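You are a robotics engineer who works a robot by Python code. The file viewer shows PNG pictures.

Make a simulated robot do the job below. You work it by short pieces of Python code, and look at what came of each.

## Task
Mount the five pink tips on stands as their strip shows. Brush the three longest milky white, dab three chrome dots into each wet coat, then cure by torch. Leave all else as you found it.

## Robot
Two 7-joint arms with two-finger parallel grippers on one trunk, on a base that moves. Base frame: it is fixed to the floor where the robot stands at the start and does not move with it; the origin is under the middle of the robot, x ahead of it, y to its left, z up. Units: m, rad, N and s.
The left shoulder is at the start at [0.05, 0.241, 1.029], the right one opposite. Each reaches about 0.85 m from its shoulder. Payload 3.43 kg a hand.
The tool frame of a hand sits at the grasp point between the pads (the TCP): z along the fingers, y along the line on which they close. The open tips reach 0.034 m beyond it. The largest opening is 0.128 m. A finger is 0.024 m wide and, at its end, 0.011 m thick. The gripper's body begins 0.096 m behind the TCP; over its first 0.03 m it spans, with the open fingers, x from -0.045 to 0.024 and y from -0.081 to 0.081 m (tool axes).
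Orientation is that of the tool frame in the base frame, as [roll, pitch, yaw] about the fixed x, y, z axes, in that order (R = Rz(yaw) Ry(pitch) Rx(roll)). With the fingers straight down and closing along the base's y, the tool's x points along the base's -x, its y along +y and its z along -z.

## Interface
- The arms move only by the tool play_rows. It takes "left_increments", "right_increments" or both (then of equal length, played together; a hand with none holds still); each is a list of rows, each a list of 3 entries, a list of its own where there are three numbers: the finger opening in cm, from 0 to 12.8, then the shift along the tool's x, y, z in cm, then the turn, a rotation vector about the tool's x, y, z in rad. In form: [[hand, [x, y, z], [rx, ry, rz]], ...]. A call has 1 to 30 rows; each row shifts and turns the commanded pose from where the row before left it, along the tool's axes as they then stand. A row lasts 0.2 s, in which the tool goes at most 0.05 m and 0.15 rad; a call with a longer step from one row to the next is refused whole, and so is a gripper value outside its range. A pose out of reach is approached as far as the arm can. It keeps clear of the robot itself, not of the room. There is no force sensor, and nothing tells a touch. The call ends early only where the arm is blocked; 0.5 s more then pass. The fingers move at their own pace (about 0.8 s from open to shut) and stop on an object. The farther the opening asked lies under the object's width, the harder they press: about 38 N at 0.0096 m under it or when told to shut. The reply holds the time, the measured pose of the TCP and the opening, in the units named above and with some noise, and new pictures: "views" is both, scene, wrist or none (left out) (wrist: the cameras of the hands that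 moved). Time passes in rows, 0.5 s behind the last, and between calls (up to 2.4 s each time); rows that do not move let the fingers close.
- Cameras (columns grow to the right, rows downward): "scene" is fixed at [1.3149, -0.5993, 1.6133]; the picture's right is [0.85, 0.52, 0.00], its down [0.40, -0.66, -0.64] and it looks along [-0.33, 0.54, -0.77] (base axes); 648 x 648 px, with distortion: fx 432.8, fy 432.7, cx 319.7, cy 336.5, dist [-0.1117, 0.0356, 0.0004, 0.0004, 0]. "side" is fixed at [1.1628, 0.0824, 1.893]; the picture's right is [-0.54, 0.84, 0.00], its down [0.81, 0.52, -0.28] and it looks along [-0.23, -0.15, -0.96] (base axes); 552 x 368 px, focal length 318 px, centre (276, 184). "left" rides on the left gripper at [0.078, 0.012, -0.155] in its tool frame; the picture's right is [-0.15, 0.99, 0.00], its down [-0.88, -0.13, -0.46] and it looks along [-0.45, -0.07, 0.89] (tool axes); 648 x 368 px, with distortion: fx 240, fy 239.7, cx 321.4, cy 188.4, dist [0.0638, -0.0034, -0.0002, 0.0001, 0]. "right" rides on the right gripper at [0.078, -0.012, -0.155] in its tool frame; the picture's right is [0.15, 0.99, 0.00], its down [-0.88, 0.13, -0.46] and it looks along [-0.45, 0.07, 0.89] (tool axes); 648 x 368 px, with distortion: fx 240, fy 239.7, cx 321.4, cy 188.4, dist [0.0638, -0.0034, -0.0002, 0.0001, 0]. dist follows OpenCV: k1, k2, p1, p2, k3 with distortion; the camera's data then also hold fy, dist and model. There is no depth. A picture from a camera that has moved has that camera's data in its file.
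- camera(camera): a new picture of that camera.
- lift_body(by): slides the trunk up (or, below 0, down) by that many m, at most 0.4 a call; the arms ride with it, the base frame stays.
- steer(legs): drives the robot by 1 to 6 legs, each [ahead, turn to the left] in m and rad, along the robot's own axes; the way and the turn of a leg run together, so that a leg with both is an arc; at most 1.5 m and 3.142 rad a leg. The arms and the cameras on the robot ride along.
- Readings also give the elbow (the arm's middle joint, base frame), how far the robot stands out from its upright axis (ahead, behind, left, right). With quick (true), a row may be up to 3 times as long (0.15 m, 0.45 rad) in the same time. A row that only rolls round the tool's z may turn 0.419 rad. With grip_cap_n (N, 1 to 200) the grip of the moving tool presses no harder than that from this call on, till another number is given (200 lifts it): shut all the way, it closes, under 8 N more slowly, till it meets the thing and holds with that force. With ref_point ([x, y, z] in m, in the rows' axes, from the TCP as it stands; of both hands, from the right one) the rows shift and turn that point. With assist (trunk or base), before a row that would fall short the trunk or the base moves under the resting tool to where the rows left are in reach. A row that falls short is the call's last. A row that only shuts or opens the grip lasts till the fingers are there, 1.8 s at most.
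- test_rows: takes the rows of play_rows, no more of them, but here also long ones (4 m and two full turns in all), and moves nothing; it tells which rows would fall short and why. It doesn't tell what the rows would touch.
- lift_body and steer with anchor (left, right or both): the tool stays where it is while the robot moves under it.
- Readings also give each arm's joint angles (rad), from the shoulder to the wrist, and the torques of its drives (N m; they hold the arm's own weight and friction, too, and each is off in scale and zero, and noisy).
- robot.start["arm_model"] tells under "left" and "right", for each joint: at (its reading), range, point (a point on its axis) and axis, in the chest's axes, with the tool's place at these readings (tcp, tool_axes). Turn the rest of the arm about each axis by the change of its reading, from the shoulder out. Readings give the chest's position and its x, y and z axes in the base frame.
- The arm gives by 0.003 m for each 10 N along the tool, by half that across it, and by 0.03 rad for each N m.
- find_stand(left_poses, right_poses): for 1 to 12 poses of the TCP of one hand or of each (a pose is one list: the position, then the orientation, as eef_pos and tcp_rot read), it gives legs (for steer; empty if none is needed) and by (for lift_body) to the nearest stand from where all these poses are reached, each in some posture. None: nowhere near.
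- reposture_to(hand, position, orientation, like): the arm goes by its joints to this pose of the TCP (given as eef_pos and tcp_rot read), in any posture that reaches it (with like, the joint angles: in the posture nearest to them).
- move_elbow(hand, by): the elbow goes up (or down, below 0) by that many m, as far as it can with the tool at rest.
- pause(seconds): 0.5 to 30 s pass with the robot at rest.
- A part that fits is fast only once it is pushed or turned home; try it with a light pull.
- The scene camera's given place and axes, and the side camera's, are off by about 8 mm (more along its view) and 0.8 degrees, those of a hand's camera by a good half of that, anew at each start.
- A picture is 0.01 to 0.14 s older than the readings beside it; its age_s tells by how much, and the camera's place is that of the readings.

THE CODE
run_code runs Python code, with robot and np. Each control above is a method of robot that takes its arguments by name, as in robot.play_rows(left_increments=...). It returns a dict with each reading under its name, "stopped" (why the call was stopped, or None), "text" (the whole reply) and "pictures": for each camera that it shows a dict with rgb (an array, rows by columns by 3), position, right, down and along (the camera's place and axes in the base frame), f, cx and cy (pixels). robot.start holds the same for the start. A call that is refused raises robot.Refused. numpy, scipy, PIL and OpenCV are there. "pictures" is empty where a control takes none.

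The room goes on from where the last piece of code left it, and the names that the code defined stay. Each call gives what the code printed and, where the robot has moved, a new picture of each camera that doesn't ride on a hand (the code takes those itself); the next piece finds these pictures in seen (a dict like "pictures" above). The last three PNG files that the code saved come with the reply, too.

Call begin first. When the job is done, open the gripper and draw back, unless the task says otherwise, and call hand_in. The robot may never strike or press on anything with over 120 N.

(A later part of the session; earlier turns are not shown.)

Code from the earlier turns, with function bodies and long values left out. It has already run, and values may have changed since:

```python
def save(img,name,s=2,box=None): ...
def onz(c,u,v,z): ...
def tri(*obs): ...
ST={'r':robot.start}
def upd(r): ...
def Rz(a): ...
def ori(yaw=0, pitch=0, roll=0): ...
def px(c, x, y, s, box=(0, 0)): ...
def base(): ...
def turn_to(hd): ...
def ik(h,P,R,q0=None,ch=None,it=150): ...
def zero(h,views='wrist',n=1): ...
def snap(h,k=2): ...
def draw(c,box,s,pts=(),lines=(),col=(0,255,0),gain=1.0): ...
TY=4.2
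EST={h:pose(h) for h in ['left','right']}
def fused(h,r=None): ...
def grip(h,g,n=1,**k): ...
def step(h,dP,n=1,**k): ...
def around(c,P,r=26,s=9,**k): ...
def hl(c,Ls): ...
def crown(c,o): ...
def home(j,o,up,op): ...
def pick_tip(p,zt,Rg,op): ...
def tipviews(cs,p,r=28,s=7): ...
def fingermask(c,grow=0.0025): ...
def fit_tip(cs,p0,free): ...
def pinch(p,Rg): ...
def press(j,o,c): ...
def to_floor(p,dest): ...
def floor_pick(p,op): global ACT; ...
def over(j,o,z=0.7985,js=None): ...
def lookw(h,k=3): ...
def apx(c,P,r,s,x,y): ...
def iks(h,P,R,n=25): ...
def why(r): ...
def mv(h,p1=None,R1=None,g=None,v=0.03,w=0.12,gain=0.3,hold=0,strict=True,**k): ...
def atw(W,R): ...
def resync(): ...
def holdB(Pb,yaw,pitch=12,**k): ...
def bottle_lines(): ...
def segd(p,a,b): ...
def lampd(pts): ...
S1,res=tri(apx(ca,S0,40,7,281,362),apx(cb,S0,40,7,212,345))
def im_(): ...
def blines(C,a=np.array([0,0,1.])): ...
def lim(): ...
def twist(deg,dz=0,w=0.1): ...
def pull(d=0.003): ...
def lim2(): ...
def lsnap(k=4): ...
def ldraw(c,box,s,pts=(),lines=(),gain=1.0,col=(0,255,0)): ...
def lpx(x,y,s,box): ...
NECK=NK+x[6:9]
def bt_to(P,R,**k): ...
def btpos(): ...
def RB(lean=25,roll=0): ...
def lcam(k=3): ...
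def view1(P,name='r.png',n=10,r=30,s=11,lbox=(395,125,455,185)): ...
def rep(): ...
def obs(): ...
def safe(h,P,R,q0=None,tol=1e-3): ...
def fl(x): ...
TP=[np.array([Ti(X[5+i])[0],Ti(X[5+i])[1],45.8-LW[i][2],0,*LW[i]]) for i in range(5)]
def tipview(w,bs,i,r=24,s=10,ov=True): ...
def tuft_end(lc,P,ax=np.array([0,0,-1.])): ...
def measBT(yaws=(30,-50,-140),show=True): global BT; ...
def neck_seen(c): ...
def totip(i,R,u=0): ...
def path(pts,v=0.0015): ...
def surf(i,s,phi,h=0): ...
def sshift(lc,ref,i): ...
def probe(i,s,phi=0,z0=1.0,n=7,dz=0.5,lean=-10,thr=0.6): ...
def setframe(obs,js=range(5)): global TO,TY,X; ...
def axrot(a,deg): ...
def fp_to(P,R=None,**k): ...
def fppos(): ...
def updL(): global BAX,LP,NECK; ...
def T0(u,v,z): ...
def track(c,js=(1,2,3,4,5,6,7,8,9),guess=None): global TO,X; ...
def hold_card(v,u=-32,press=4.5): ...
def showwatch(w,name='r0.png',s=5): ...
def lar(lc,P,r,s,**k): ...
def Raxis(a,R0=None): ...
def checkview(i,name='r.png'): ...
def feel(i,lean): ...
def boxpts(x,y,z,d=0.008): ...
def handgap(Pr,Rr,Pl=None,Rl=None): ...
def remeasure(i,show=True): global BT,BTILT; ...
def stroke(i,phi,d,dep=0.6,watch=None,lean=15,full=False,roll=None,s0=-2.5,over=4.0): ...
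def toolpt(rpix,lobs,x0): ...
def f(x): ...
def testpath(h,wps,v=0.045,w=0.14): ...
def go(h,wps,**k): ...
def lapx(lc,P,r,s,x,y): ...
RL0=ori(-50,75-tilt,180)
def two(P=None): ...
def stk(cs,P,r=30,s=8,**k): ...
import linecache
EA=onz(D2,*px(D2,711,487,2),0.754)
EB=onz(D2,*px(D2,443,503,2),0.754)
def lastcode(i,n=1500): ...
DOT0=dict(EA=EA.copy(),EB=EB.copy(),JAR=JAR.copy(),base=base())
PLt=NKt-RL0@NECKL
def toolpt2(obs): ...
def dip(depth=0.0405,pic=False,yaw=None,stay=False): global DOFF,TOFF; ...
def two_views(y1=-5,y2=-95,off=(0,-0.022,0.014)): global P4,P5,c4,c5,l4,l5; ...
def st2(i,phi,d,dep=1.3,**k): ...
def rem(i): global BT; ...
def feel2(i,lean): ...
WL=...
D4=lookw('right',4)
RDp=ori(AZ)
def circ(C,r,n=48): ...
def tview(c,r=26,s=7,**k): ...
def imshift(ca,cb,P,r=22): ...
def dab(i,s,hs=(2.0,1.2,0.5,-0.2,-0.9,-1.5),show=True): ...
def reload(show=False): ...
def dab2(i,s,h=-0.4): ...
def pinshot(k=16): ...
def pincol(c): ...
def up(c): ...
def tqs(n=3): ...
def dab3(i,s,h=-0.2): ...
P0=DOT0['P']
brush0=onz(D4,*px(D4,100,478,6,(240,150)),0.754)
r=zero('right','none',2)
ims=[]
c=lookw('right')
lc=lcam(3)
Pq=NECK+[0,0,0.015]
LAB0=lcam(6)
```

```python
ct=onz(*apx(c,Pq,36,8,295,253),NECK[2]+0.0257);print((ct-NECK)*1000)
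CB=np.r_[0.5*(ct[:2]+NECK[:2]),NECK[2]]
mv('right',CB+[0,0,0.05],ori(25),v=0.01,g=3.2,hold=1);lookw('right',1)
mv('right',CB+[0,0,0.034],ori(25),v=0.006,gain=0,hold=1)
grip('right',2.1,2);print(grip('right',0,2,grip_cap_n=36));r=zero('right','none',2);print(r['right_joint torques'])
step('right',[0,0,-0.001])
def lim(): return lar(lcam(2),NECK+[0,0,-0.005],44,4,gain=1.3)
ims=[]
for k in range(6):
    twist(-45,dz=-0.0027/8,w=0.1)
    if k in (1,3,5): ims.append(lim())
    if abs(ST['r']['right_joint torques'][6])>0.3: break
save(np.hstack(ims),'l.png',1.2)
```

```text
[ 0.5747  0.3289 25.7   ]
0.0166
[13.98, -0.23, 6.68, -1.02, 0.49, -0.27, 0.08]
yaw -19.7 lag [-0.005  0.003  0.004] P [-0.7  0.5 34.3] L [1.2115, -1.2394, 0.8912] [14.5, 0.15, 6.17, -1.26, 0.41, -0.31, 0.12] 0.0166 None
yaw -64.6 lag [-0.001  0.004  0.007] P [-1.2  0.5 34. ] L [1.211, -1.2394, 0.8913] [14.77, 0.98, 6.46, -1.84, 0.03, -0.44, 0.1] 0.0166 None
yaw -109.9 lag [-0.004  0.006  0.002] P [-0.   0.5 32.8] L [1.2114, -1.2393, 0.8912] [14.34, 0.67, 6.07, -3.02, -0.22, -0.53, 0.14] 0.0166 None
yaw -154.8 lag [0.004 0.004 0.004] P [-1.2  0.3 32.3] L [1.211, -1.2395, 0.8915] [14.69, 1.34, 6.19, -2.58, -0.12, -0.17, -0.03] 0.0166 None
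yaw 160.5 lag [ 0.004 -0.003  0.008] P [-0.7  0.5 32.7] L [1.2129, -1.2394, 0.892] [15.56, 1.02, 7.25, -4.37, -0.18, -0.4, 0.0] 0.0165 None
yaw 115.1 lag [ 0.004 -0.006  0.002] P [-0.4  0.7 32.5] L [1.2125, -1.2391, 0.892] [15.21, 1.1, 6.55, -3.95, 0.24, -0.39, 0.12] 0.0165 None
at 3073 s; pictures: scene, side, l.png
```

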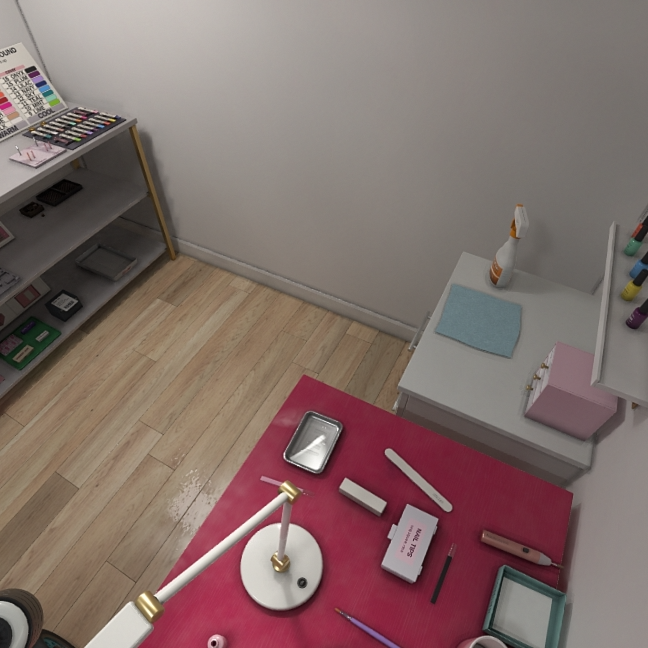

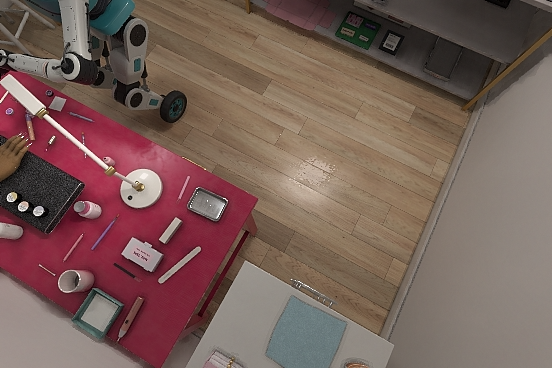

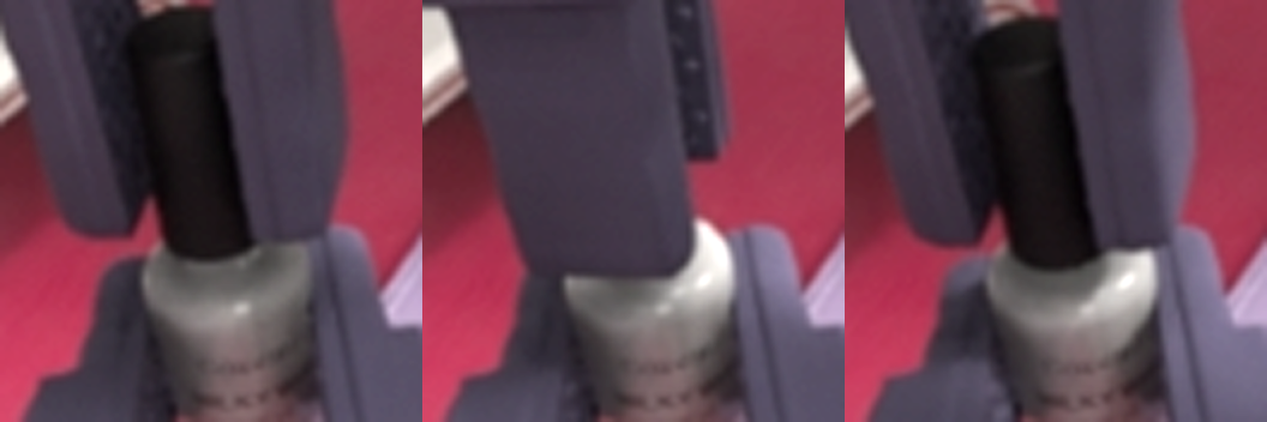

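```python
def regrasp(z):
    grip('right',3.2,1);twist(270,w=0.25);lookw('right',1)
    mv('right',CB+[0,0,z],ori(25),gain=0,hold=1);grip('right',2.1,1);print(grip('right',0,2));zero('right','none',1)
regrasp(0.032);ims=[]
for k in range(9):
    twist(-30,dz=-0.0029/12,w=0.08)
    if k in (2,5,8): ims.append(lim())
    if abs(ST['r']['right_joint torques'][6])>0.28: ims.append(lim());break
save(np.hstack(ims),'l.png',1.2)
```

```text
yaw 25.5 lag [-0.002  0.004  0.009] P [-1.   2.  34.3] L [1.2116, -1.2388, 0.8909] [13.83, 1.32, 5.87, -1.16, -0.03, -0.12, 0.11] 0.0317 None
0.0165
yaw -4.8 lag [-0.004 -0.007  0.003] P [-0.   0.9 32.1] L [1.2116, -1.2388, 0.8914] [15.24, 1.04, 6.42, -1.22, 0.18, -0.11, 0.08] 0.0165 None
yaw -34.8 lag [-0.004 -0.004  0.003] P [-0.1  0.9 31.5] L [1.2115, -1.2385, 0.8911] [15.13, 0.86, 6.51, -1.43, 0.33, -0.22, 0.07] 0.0165 None
yaw -65.0 lag [-0.008  0.004  0.001] P [ 0.1  0.6 31.5] L [1.2119, -1.2387, 0.8914] [15.41, 1.04, 6.6, -1.84, 0.0, -0.4, 0.09] 0.0166 None
yaw -95.2 lag [-0.001  0.006 -0.004] P [-0.3  0.9 31.8] L [1.212, -1.2389, 0.8919] [15.07, 0.23, 7.54, -2.95, -0.11, -0.48, 0.05] 0.0166 None
yaw -125.1 lag [ 0.002  0.005 -0.002] P [ 0.9  2.  31.1] L [1.2121, -1.239, 0.892] [16.91, 0.97, 7.83, -3.13, 0.02, -0.42, 0.09] 0.0157 None
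yaw -155.1 lag [ 0.002  0.004 -0.001] P [ 0.2 -0.5 32. ] L [1.211, -1.2389, 0.8932] [16.09, 1.42, 7.04, -3.23, -0.04, -0.28, 0.1] 0.0157 None
yaw 175.0 lag [ 0.008  0.003 -0.001] P [-0.4  2.6 31.9] L [1.2131, -1.2391, 0.8927] [16.37, 2.18, 6.84, -3.15, -0.26, -0.45, 0.1] 0.0157 None
yaw 144.9 lag [ 0.005  0.003 -0.002] P [-0.9  2.1 31.6] L [1.2107, -1.2389, 0.8925] [15.77, 1.11, 6.7, -4.37, -0.17, -0.24, 0.04] 0.0157 None
yaw 114.8 lag [ 0.005 -0.007 -0.004] P [-0.1  0.  31.6] L [1.2108, -1.2386, 0.8921] [15.57, 1.39, 6.15, -4.82, 0.01, -0.38, 0.22] 0.0156 None
at 3099 s; pictures: scene, side, l.png
```

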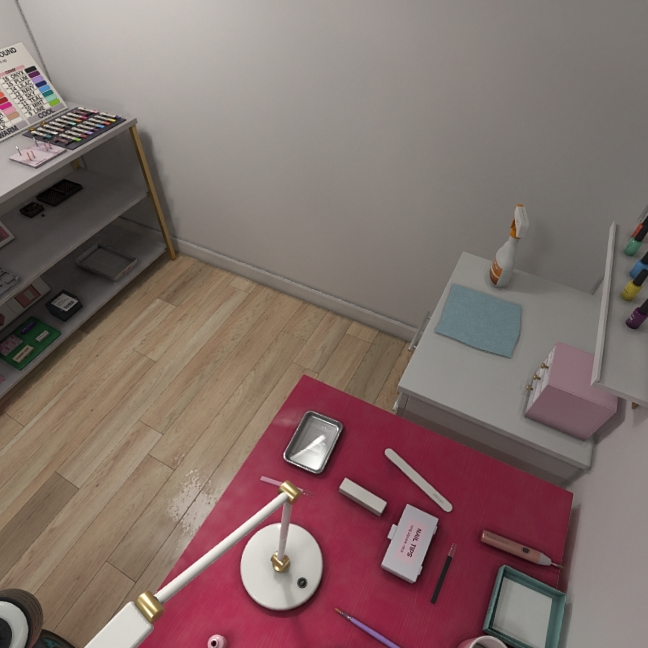

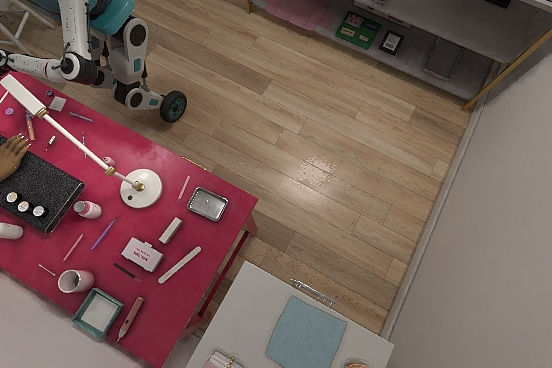

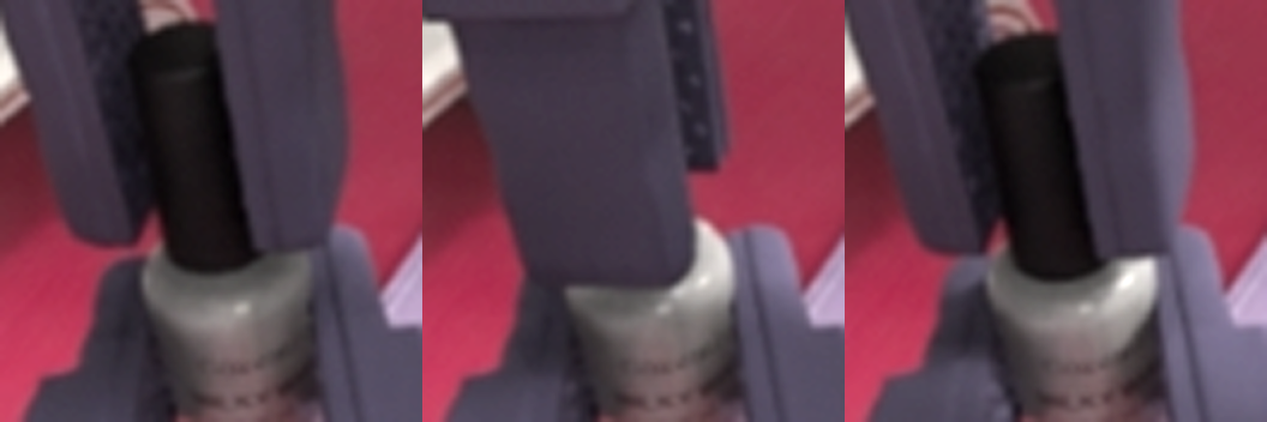

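```python
regrasp(0.0305);ims=[];tot=0
def t7(n=3): return float(np.mean([zero('right','none',1)['right_joint torques'][6] for k in range(n)]))
print('idle',t7())
for k in range(13):
    twist(-20,dz=-0.0029/18,w=0.07);tot+=20;t=t7(2);print('   ',tot,round(t,3))
    if k in (3,7): ims.append(lim())
    if t>0.27: break
ims.append(lim());save(np.hstack(ims),'l.png',1.2)
```

```text
yaw 24.8 lag [-0.003 -0.002 -0.004] P [ 0.3  1.4 32.8] L [1.2115, -1.2388, 0.8904] [14.08, 1.28, 6.4, -1.19, 0.05, -0.11, 0.07] 0.0321 None
0.0155
idle 0.05000000000000001
yaw 5.5 lag [-0.001 -0.006  0.009] P [-0.2  0.4 30.8] L [1.2108, -1.2395, 0.8899] [14.63, 1.46, 6.37, -1.88, 0.16, -0.02, 0.42] 0.0162 None
    20 0.465
at 3110 s; pictures: scene, side, l.png
```

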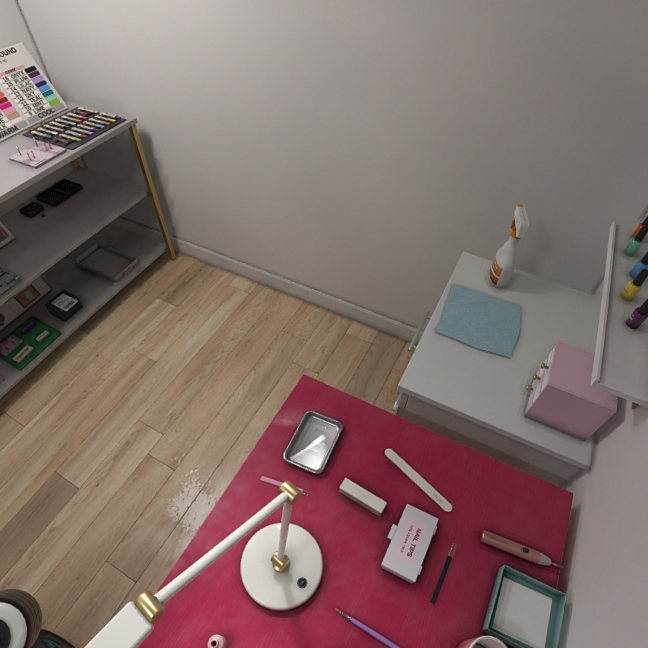

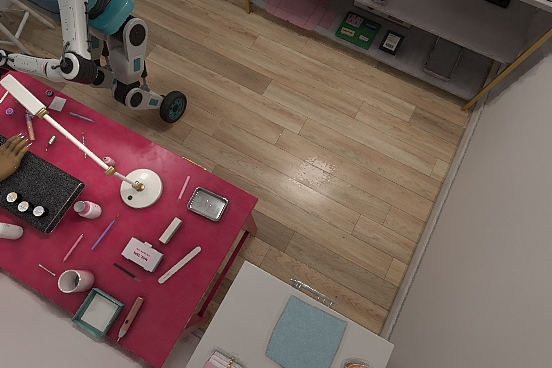

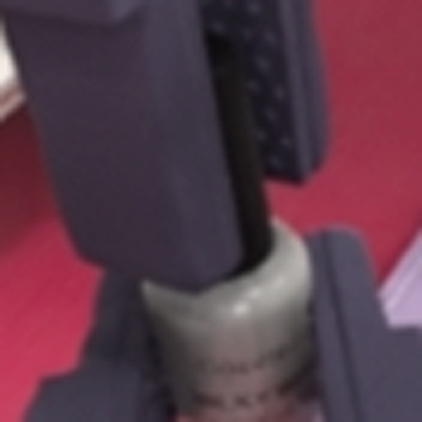

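```python
grip('right',3.4,2);mv('right',CB+[0,0,0.075],EST['right'][1],v=0.012)
go('right',[((1.22,-1.45,0.98),ori(-60))],v=0.03)
LAB1=lcam(6)
save(np.hstack([ldraw(x,(280,100,365,225),6,gain=1.3) for x in (LAB0,LAB1)]),'l.png',1)
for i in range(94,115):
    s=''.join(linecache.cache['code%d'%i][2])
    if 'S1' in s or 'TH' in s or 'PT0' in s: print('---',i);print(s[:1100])
```

```text
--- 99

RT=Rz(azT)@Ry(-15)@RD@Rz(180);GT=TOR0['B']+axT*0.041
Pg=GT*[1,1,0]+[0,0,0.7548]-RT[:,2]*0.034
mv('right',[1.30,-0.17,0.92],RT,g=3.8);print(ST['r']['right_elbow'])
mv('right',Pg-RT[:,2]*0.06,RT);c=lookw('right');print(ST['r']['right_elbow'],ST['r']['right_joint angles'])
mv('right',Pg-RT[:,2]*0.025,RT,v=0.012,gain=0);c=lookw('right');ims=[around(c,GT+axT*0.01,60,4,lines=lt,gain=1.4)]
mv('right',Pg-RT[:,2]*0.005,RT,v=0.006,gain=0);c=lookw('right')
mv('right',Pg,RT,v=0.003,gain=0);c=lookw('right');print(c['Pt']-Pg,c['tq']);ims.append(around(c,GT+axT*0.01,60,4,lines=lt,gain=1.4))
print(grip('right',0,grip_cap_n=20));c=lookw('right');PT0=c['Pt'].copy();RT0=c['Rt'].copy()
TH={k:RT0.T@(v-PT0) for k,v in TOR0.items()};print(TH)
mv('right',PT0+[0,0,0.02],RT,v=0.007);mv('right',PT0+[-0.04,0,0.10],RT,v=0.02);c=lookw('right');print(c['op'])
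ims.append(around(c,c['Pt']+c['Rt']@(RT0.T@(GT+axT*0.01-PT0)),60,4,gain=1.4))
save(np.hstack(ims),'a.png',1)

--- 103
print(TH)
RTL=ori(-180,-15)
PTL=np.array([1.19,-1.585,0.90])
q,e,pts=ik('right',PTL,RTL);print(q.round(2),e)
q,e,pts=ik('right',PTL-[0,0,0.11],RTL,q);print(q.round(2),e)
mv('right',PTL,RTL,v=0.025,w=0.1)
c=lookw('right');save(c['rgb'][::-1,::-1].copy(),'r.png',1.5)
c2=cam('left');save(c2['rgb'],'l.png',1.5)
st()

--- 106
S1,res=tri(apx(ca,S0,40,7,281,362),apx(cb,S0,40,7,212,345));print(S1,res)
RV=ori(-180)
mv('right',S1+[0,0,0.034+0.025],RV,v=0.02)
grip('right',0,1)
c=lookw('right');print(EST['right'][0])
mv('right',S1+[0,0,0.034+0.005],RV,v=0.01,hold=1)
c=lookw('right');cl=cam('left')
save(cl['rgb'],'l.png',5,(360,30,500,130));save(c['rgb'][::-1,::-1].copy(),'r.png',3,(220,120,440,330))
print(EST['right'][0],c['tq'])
at 3115 s; pictures: scene, side, l.png
```

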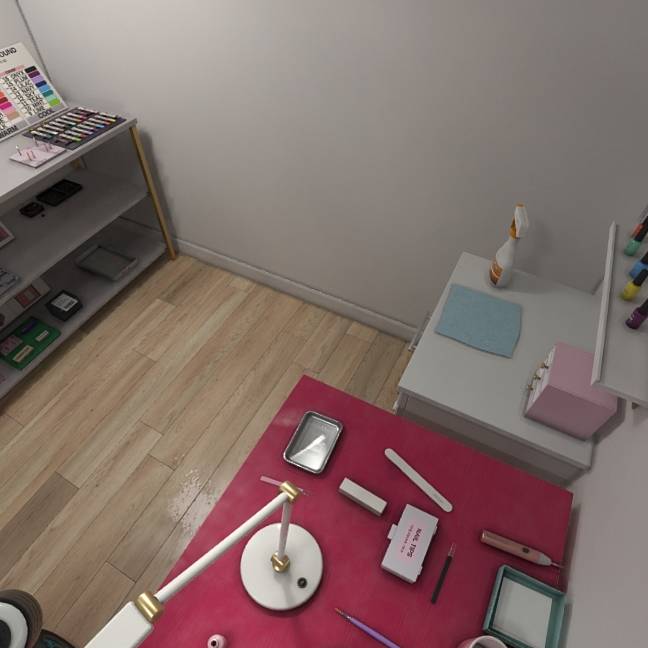

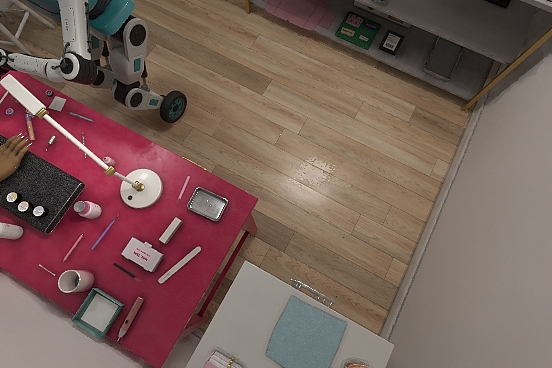

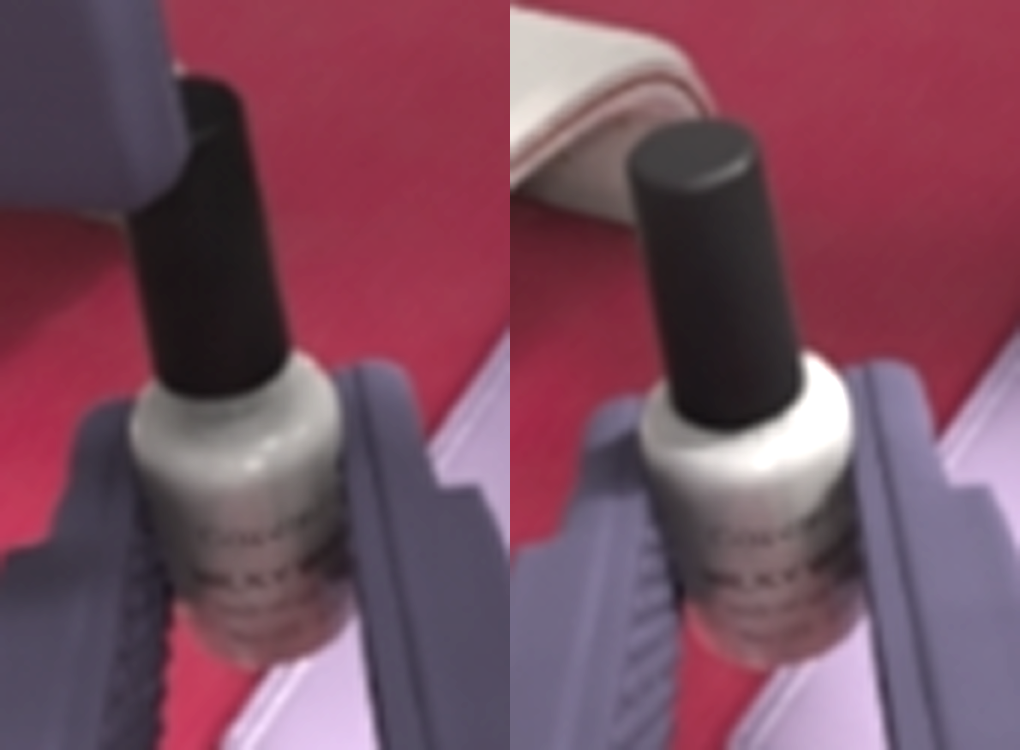

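```python
go('left',[([1.24,-1.13,0.91],ori(-58,72.5,180))],v=0.02,w=0.06)
upd(robot.steer(legs=[[-0.045,0]]));resync();updL();print(base())
mv('right',(1.19,-1.56,0.93),ori(-130),v=0.03,g=3.6)
go('right',[((1.16,-1.66,0.83),ori(-130,-10))],v=0.025,hold=1);cb=lookw('right',3)
go('right',[((1.18,-1.60,0.86),ori(-170,-10)),((1.19,-1.585,0.84),ori(-180,-15))],v=0.02,hold=1);ca=lookw('right',3)
pts=[S1,(1.244,-1.585,0.7595),(1.148,-1.585,0.7595)]
save(np.hstack([around(x,(1.2,-1.585,0.765),56,6,gain=1.4,pts=pts) for x in (ca,cb)]),'r.png',1)
```

```text
(array([ 0.6546, -1.2021,  0.    ]), np.float64(2.177239621497128))
at 3125 s; pictures: scene, side, r.png
```

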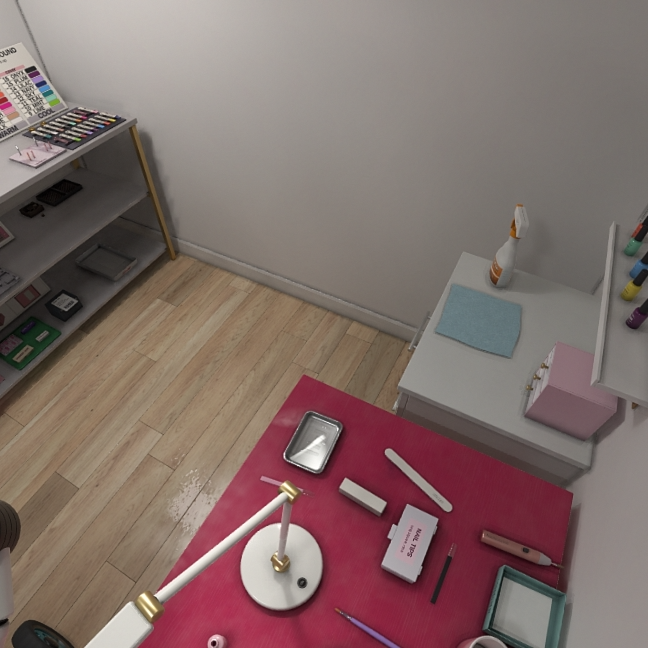

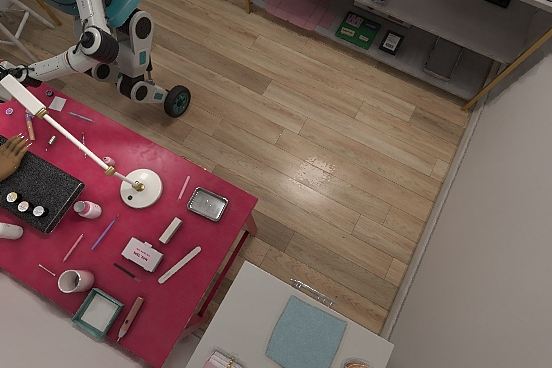

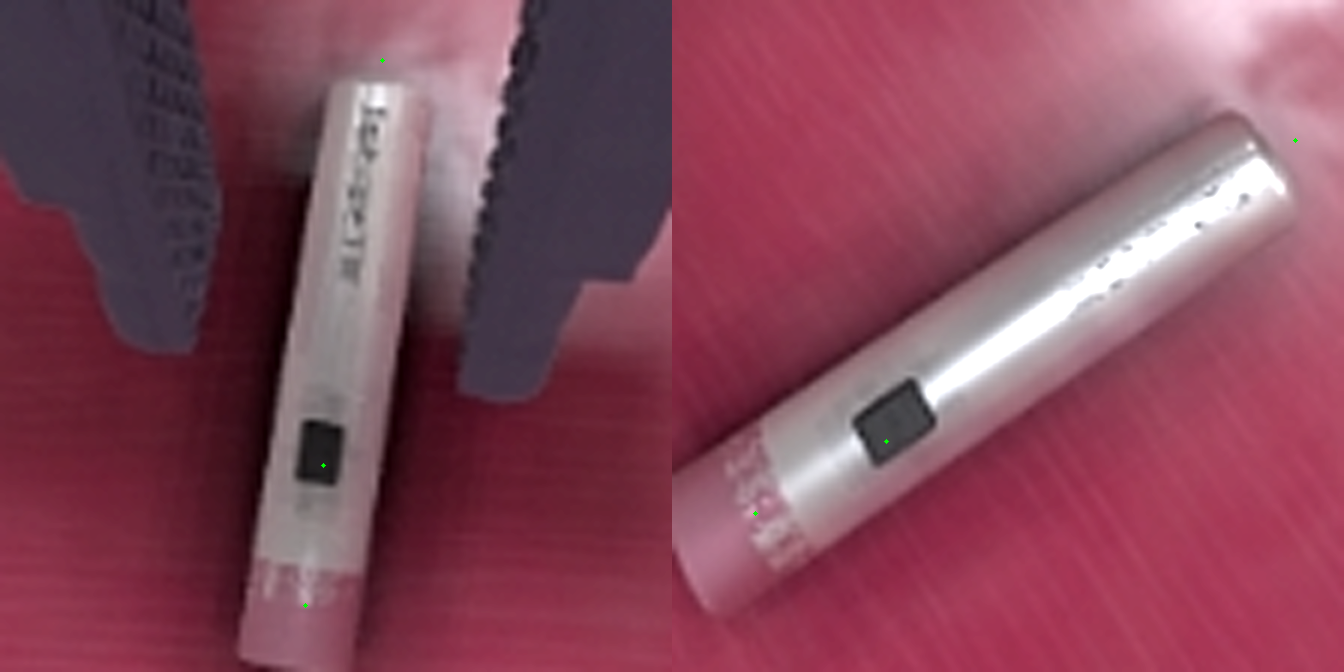

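```python
Pc=np.array([1.2,-1.585,0.765])
S2,res=tri(apx(ca,Pc,56,6,320,451),apx(cb,Pc,56,6,221,422));print(S2,res)
print('head',onz(*apx(ca,Pc,56,6,297,666),0.7595),'tail',onz(*apx(ca,Pc,56,6,378,88),0.764))
RV=ori(-180)
def slide(S,dx,az=0):
    a=Rz(az)@np.array([1.,0,0]);R=ori(az-180)
    mv('right',np.r_[S[:2],0.7734+0.034+0.025],R,v=0.02);grip('right',0,1,grip_cap_n=20);lookw('right',1)
    mv('right',np.r_[S[:2],0.7734+0.034+0.005],R,v=0.01,hold=1);c=lookw('right',2);t0=c['tq'];ims=[c['rgb'][::-1,::-1][180:330,265:375]]
    step('right',[0,0,0.8022-EST['right'][0][2]],6);c=snap('right',1);print('press',c['P'],(c['tq']-t0)[[0,2]].round(1));ims.append(c['rgb'][::-1,::-1][180:330,265:375])
    for k in range(2):
        step('right',a*dx/2,3);c=snap('right',1);print('drag',c['P'],(c['tq']-t0)[[0,2]].round(1));ims.append(c['rgb'][::-1,::-1][180:330,265:375])
    step('right',[0,0,0.011],3);mv('right',EST['right'][0]-a*0.03+[0,0,0.025],R,v=0.015,hold=1);c=lookw('right',3);ims.append(c['rgb'][::-1,::-1][180:330,265:375])
    save(np.clip(np.hstack(ims)*1.25,0,255).astype(np.uint8),'r.png',2.8);return c
c=slide(S2+[0.001,0,0],0.0065)
```

```text
[ 1.2191 -1.5857  0.7718] [0.0003, 0.0003]
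head [ 1.2537 -1.5849  0.7595] tail [ 1.1545 -1.5848  0.764 ]
press [ 1.2189 -1.585   0.8084] [-4.3 -2.6]
drag [ 1.222  -1.5833  0.8072] [-4.7 -2.8]
drag [ 1.2257 -1.5836  0.8084] [-4.5 -2.7]
at 3138 s; pictures: scene, side, r.png
```

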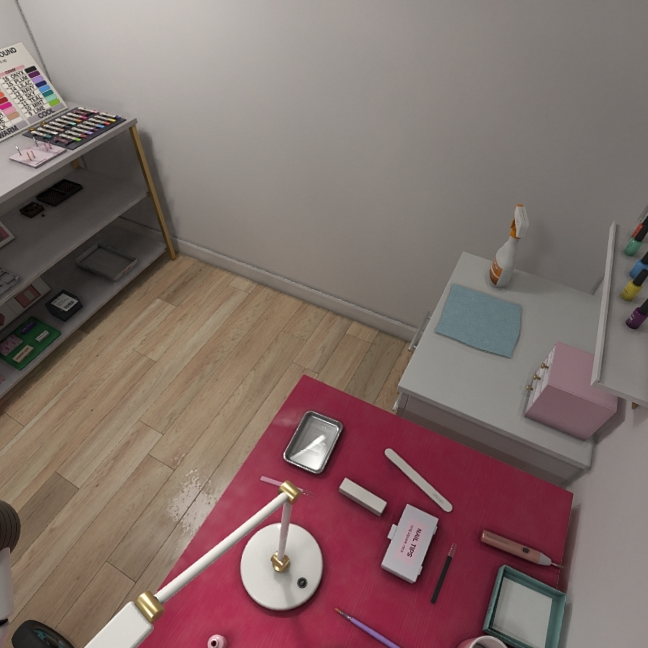

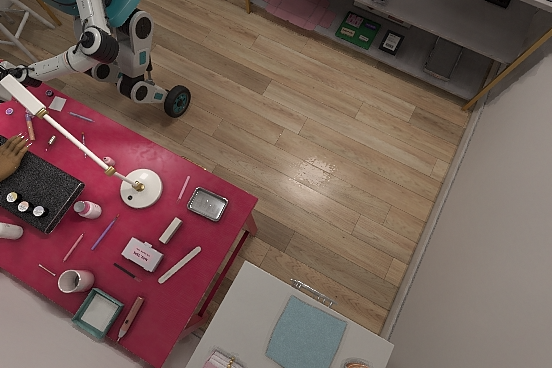

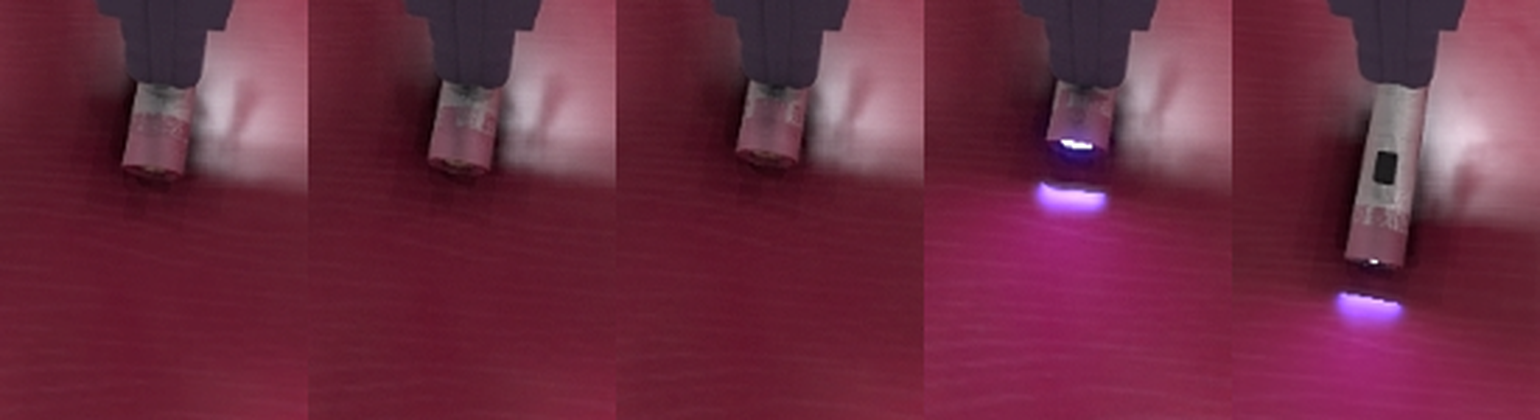

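```python
head=onz(c,*px(c,1375-1232,262,2.8,(265,180)),0.7665);sw=onz(c,*px(c,1386-1232,168,2.8,(265,180)),0.7734);print(head,sw)
RTG=ori(-180,-20);GTp=np.array([1.197,-1.5849,0.7557]);Pg=GTp-RTG[:,2]*0.034
print(safe('right',Pg,RTG).round(2))
mv('right',Pg-RTG[:,2]*0.05,RTG,v=0.015,g=3.6,hold=1);c=lookw('right',2)
mv('right',Pg-RTG[:,2]*0.02,RTG,v=0.01,hold=1,gain=0);c=lookw('right',2);ims=[around(c,GTp+[0.02,0,0],56,4,gain=1.4,pts=[GTp,head])]
mv('right',Pg,RTG,v=0.004,gain=0,hold=1);c=lookw('right',2);print(c['Pt']-Pg,c['tq']);ims.append(around(c,GTp+[0.02,0,0],56,4,gain=1.4))
print(grip('right',0,2,grip_cap_n=24));c=lookw('right',2);PT1,RT1=c['Pt'].copy(),c['Rt'].copy()
HEAD=RT1.T@(np.array([1.2545,-1.5849,0.7595])-PT1);HEAD[1]=0;TAX=RT1.T@np.array([1.,0,0]);TAX[1]=0;TAX/=np.linalg.norm(TAX);print(HEAD,TAX)
mv('right',PT1+[0,0,0.02],RTG,v=0.007);mv('right',PT1+[0,0,0.12],RTG,v=0.02,hold=1);c=lookw('right',2);print(c['op'])
ims.append(around(c,c['Pt']+c['Rt']@(HEAD-TAX*0.035),56,4,gain=1.4,pts=[c['Pt']+c['Rt']@HEAD]))
save(np.hstack(ims),'r.png',1.1)
```

```text
[ 1.2533 -1.5852  0.7665] [ 1.2257 -1.586   0.7734]
[ 1.61  1.18 -2.02  1.7  -1.85  0.88  0.69]
[ 0.0001 -0.0002  0.0003] [10.11  1.01  6.58  0.08 -0.12 -0.29  0.07]
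0.018
[0.0552 0.     0.0502] [0.9399 0.     0.3416]
0.018
at 3150 s; pictures: scene, side, r.png
```

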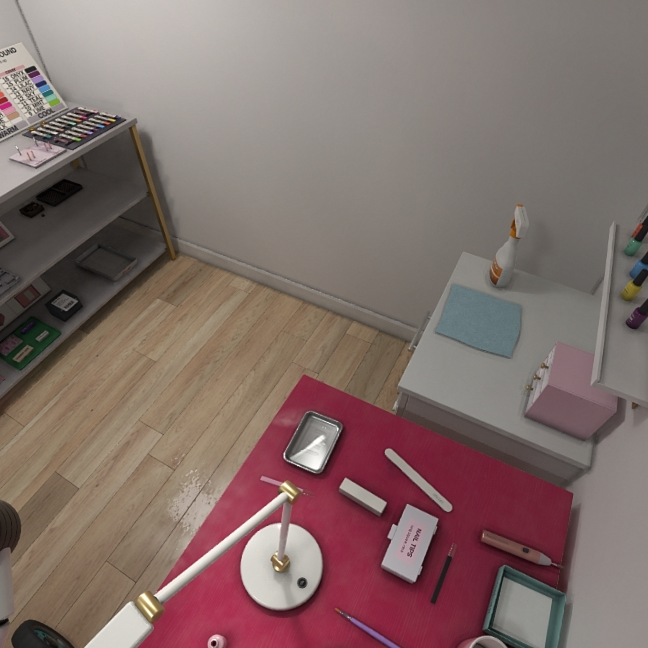

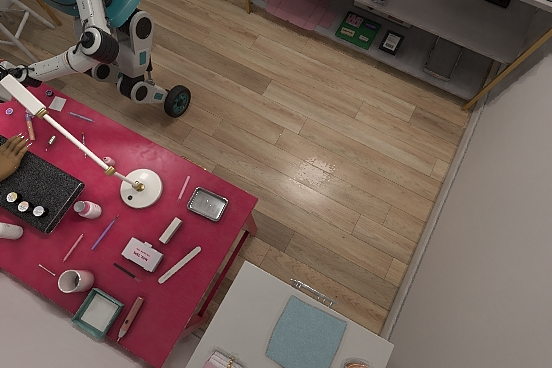

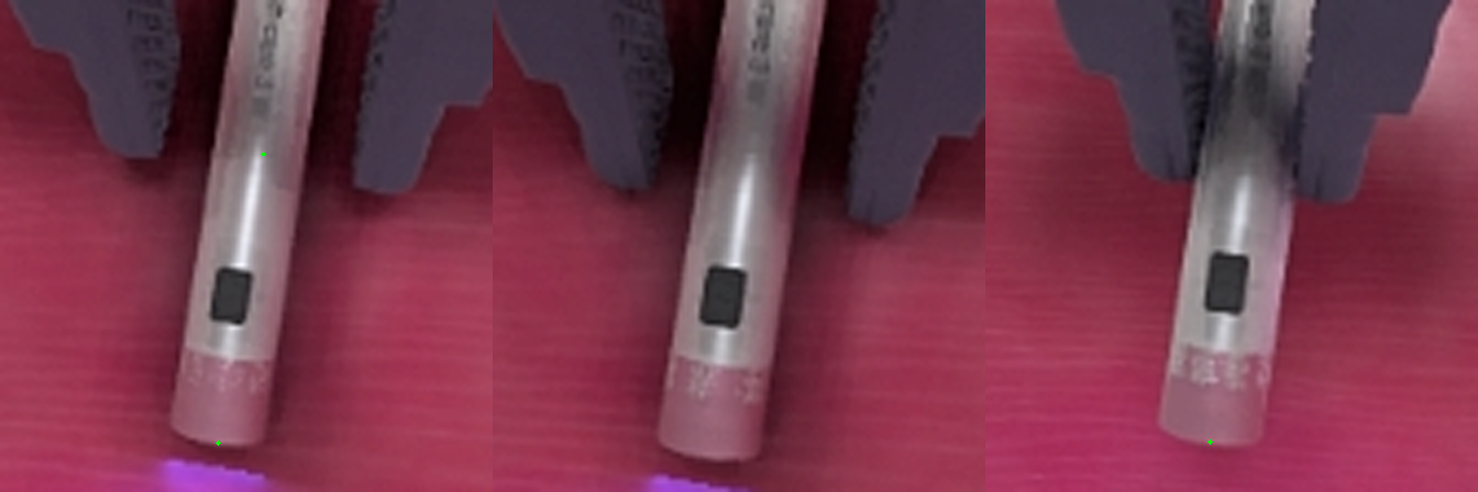

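```python
BT=HEAD.copy();RC=ori(22,56);print(RC@TAX)
def aimP(Q,d,R): return np.array(Q)-d*(R@TAX)-R@HEAD
q=np.array(ST['r']['right_joint angles']);q[6]=-2
for i,s,d in [(2,0,0.07),(0,12,0.04),(0,-12,0.025),(2,-10,0.025)]:
    q,e,pts=ik('right',aimP(surf(i,s,0),d,RC),RC,q);print(q.round(2),round(e,4),round(handgap(aimP(surf(i,s,0),d,RC),RC),3))
mv('right',(1.19,-1.55,0.96),ori(-100,0),v=0.025,w=0.12)
mv('right',(1.19,-1.52,0.96),ori(10,0),v=0.025,w=0.12)
go('right',[((1.21,-1.48,0.96),ori(18,35)),(aimP(surf(2,0,0),0.08,RC),RC),(aimP(surf(0,0,0),0.04,RC),RC)],v=0.02,w=0.1,hold=1)
c=lookw('right',3);updL();lc=lcam(3)
save(np.hstack([around(c,surf(0,0,0,12),70,5,pts=[btpos(),surf(0,0,0)]),lar(lc,surf(0,0,0,12),70,5,pts=[btpos(),surf(0,0,0)])]),'r.png',1);print(ST['r']['clock'])
```

```text
[-0.2247 -0.0908 -0.9702]
[ 1.64  1.34 -1.9   2.37 -2.65  0.76 -1.96] 0.0 0.192
[ 1.4   1.12 -1.76  2.36 -2.83  0.94 -1.79] 0.0 0.134
[ 0.44  1.03 -0.8   2.43 -2.83  1.08 -2.23] 0.0 0.146
[ 0.35  1.29 -0.7   2.39 -2.73  0.81 -2.2 ] 0.0 0.201
3161.3
at 3161 s; pictures: scene, side, r.png
```

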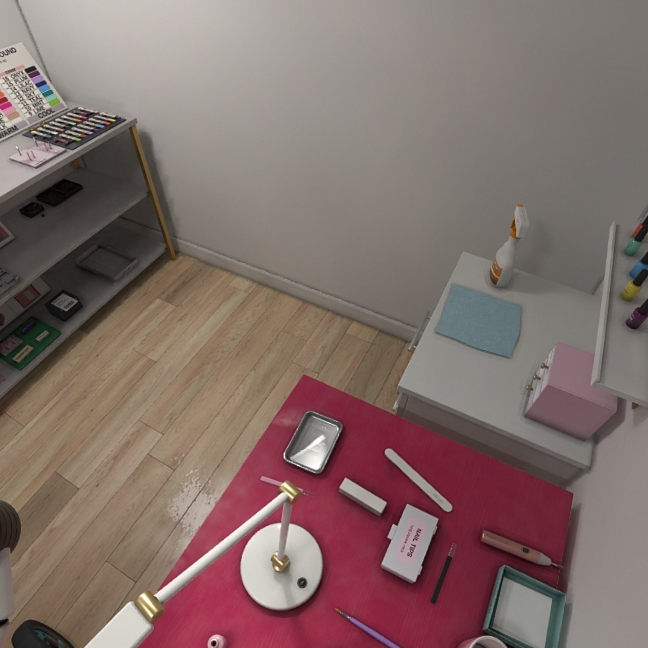

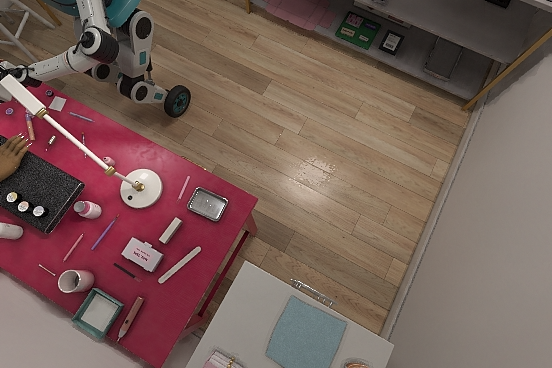

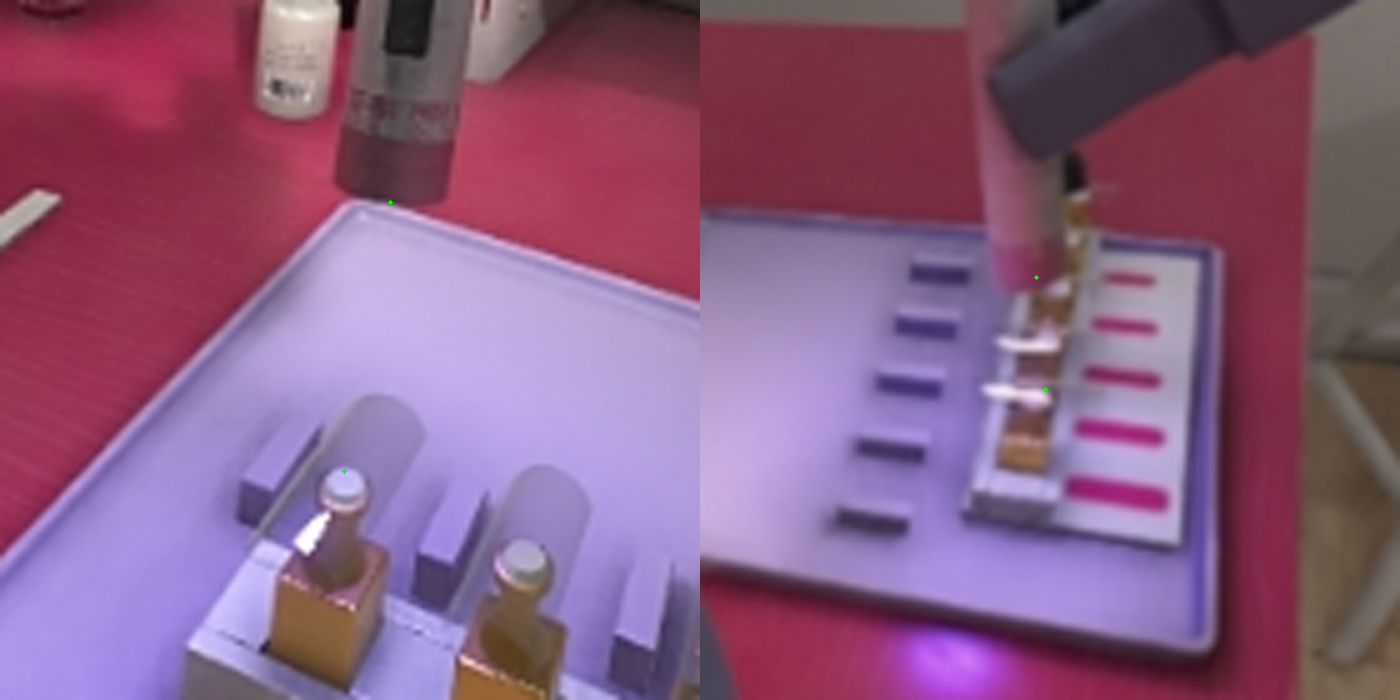

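```python
RC=ori(32,54)
def cure(i,s,d,t,lat=0,R=None):
    R=RC if R is None else R;Q=surf(i,s,0)+Rz(TY)@np.array([0,lat/1000,-0.001])
    mv('right',aimP(Q,d,R),R,v=0.012,hold=1);upd(robot.pause(seconds=t))
mv('right',aimP(surf(0,0,0),0.04,RC),RC,v=0.012)
ims=[]
for i in (0,1,2):
    for s in (-11,0,11):
        cure(i,s*TP[i][4]/33,0.025,20)
        if s==0:
            c=lookw('right',2);lc=lcam(2);ims.append(np.vstack([around(c,surf(i,0,0,8),48,5,pts=[btpos(),surf(i,0,0)]),lar(lc,surf(i,0,0,8),48,5)]));print(c['q'].round(2),c['op'])
save(np.hstack(ims),'r.png',1);print(ST['r']['clock'])
```

```text
[ 1.41  1.21 -1.8   2.33 -2.73  0.7  -2.01] 0.018
[ 1.42  1.3  -1.8   2.3  -2.66  0.6  -2.11] 0.018
[ 1.44  1.38 -1.82  2.27 -2.56  0.52 -2.23] 0.018
3351.3
at 3351 s; pictures: scene, side, r.png
```

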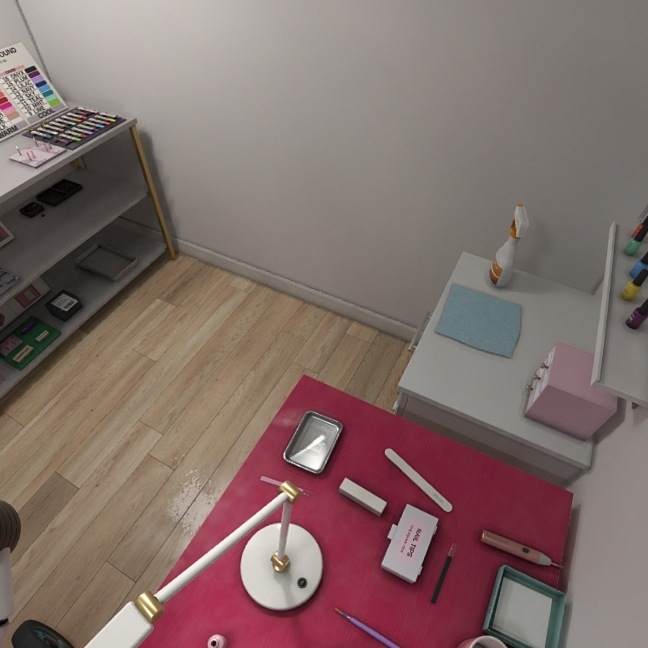

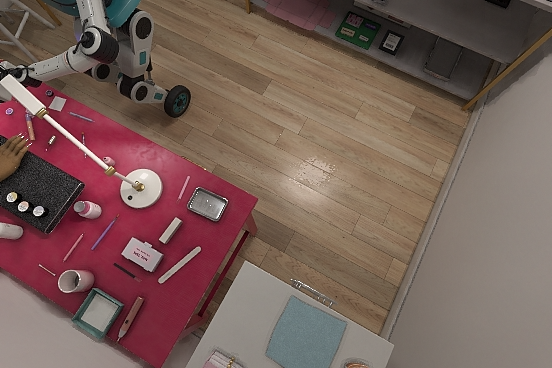

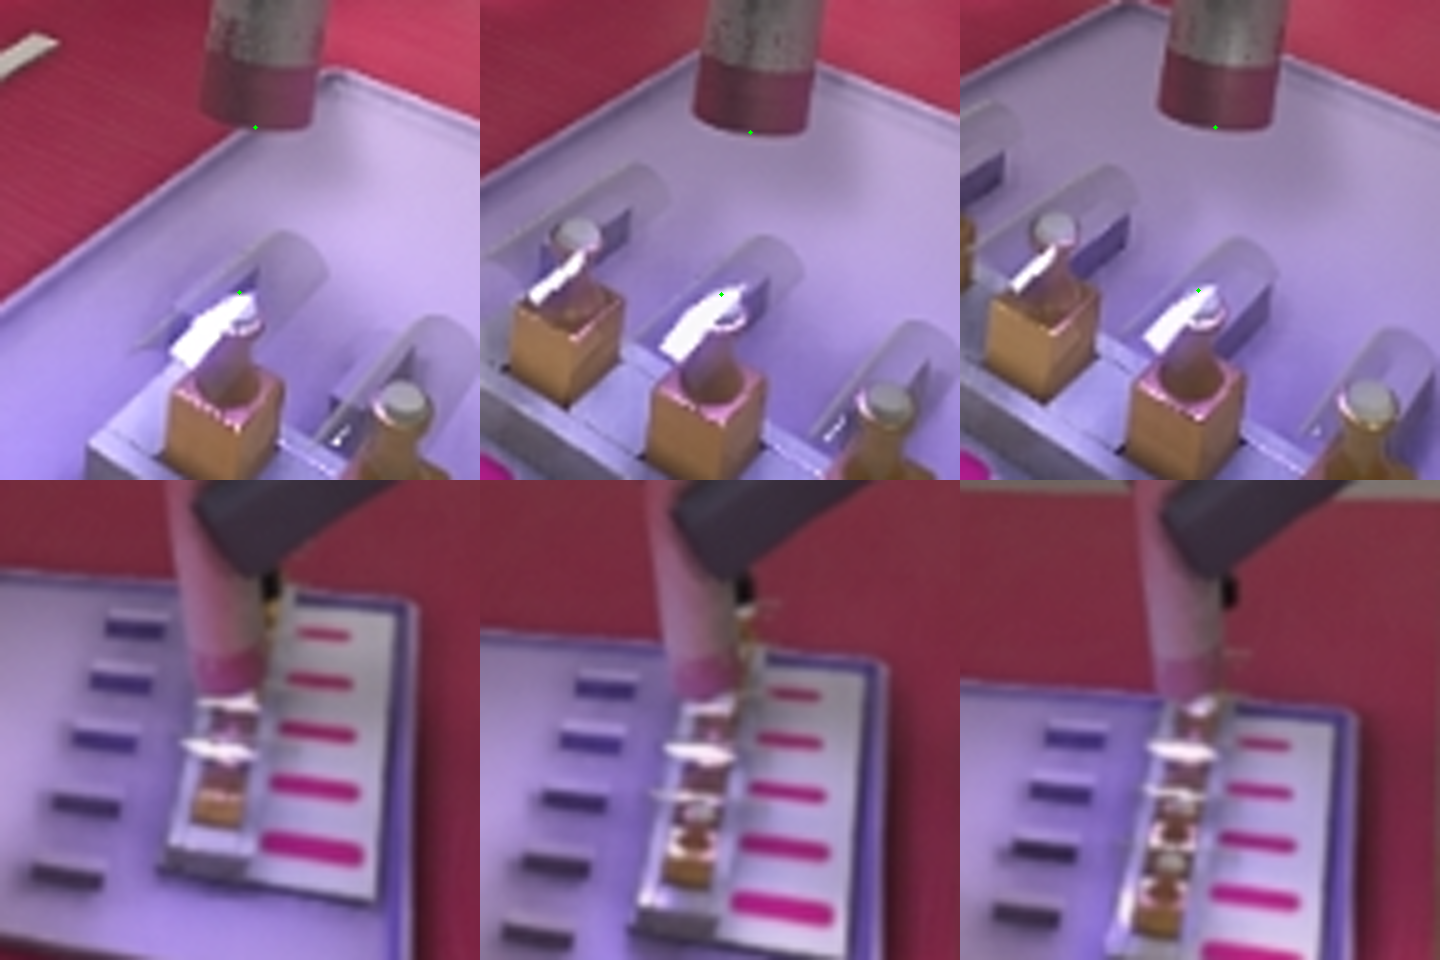

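```python
ims=[]
for i in (2,1,0):
    L,Wd=TP[i][4],TP[i][5]
    for lat,ss in ((-Wd*0.36,(1,0,-1)),(Wd*0.36,(-1,0,1))):
        for s in ss: cure(i,s*(L/2-4),0.019,14,lat)
    cure(i,0,0.035,30)
    c=lookw('right',2);ims.append(around(c,surf(i,0,0,12),48,5,pts=[btpos(),surf(i,0,0)]))
save(np.hstack(ims),'r.png',1);print(ST['r']['clock'])
```

```text
3710.4
at 3710 s; pictures: scene, side, r.png
```

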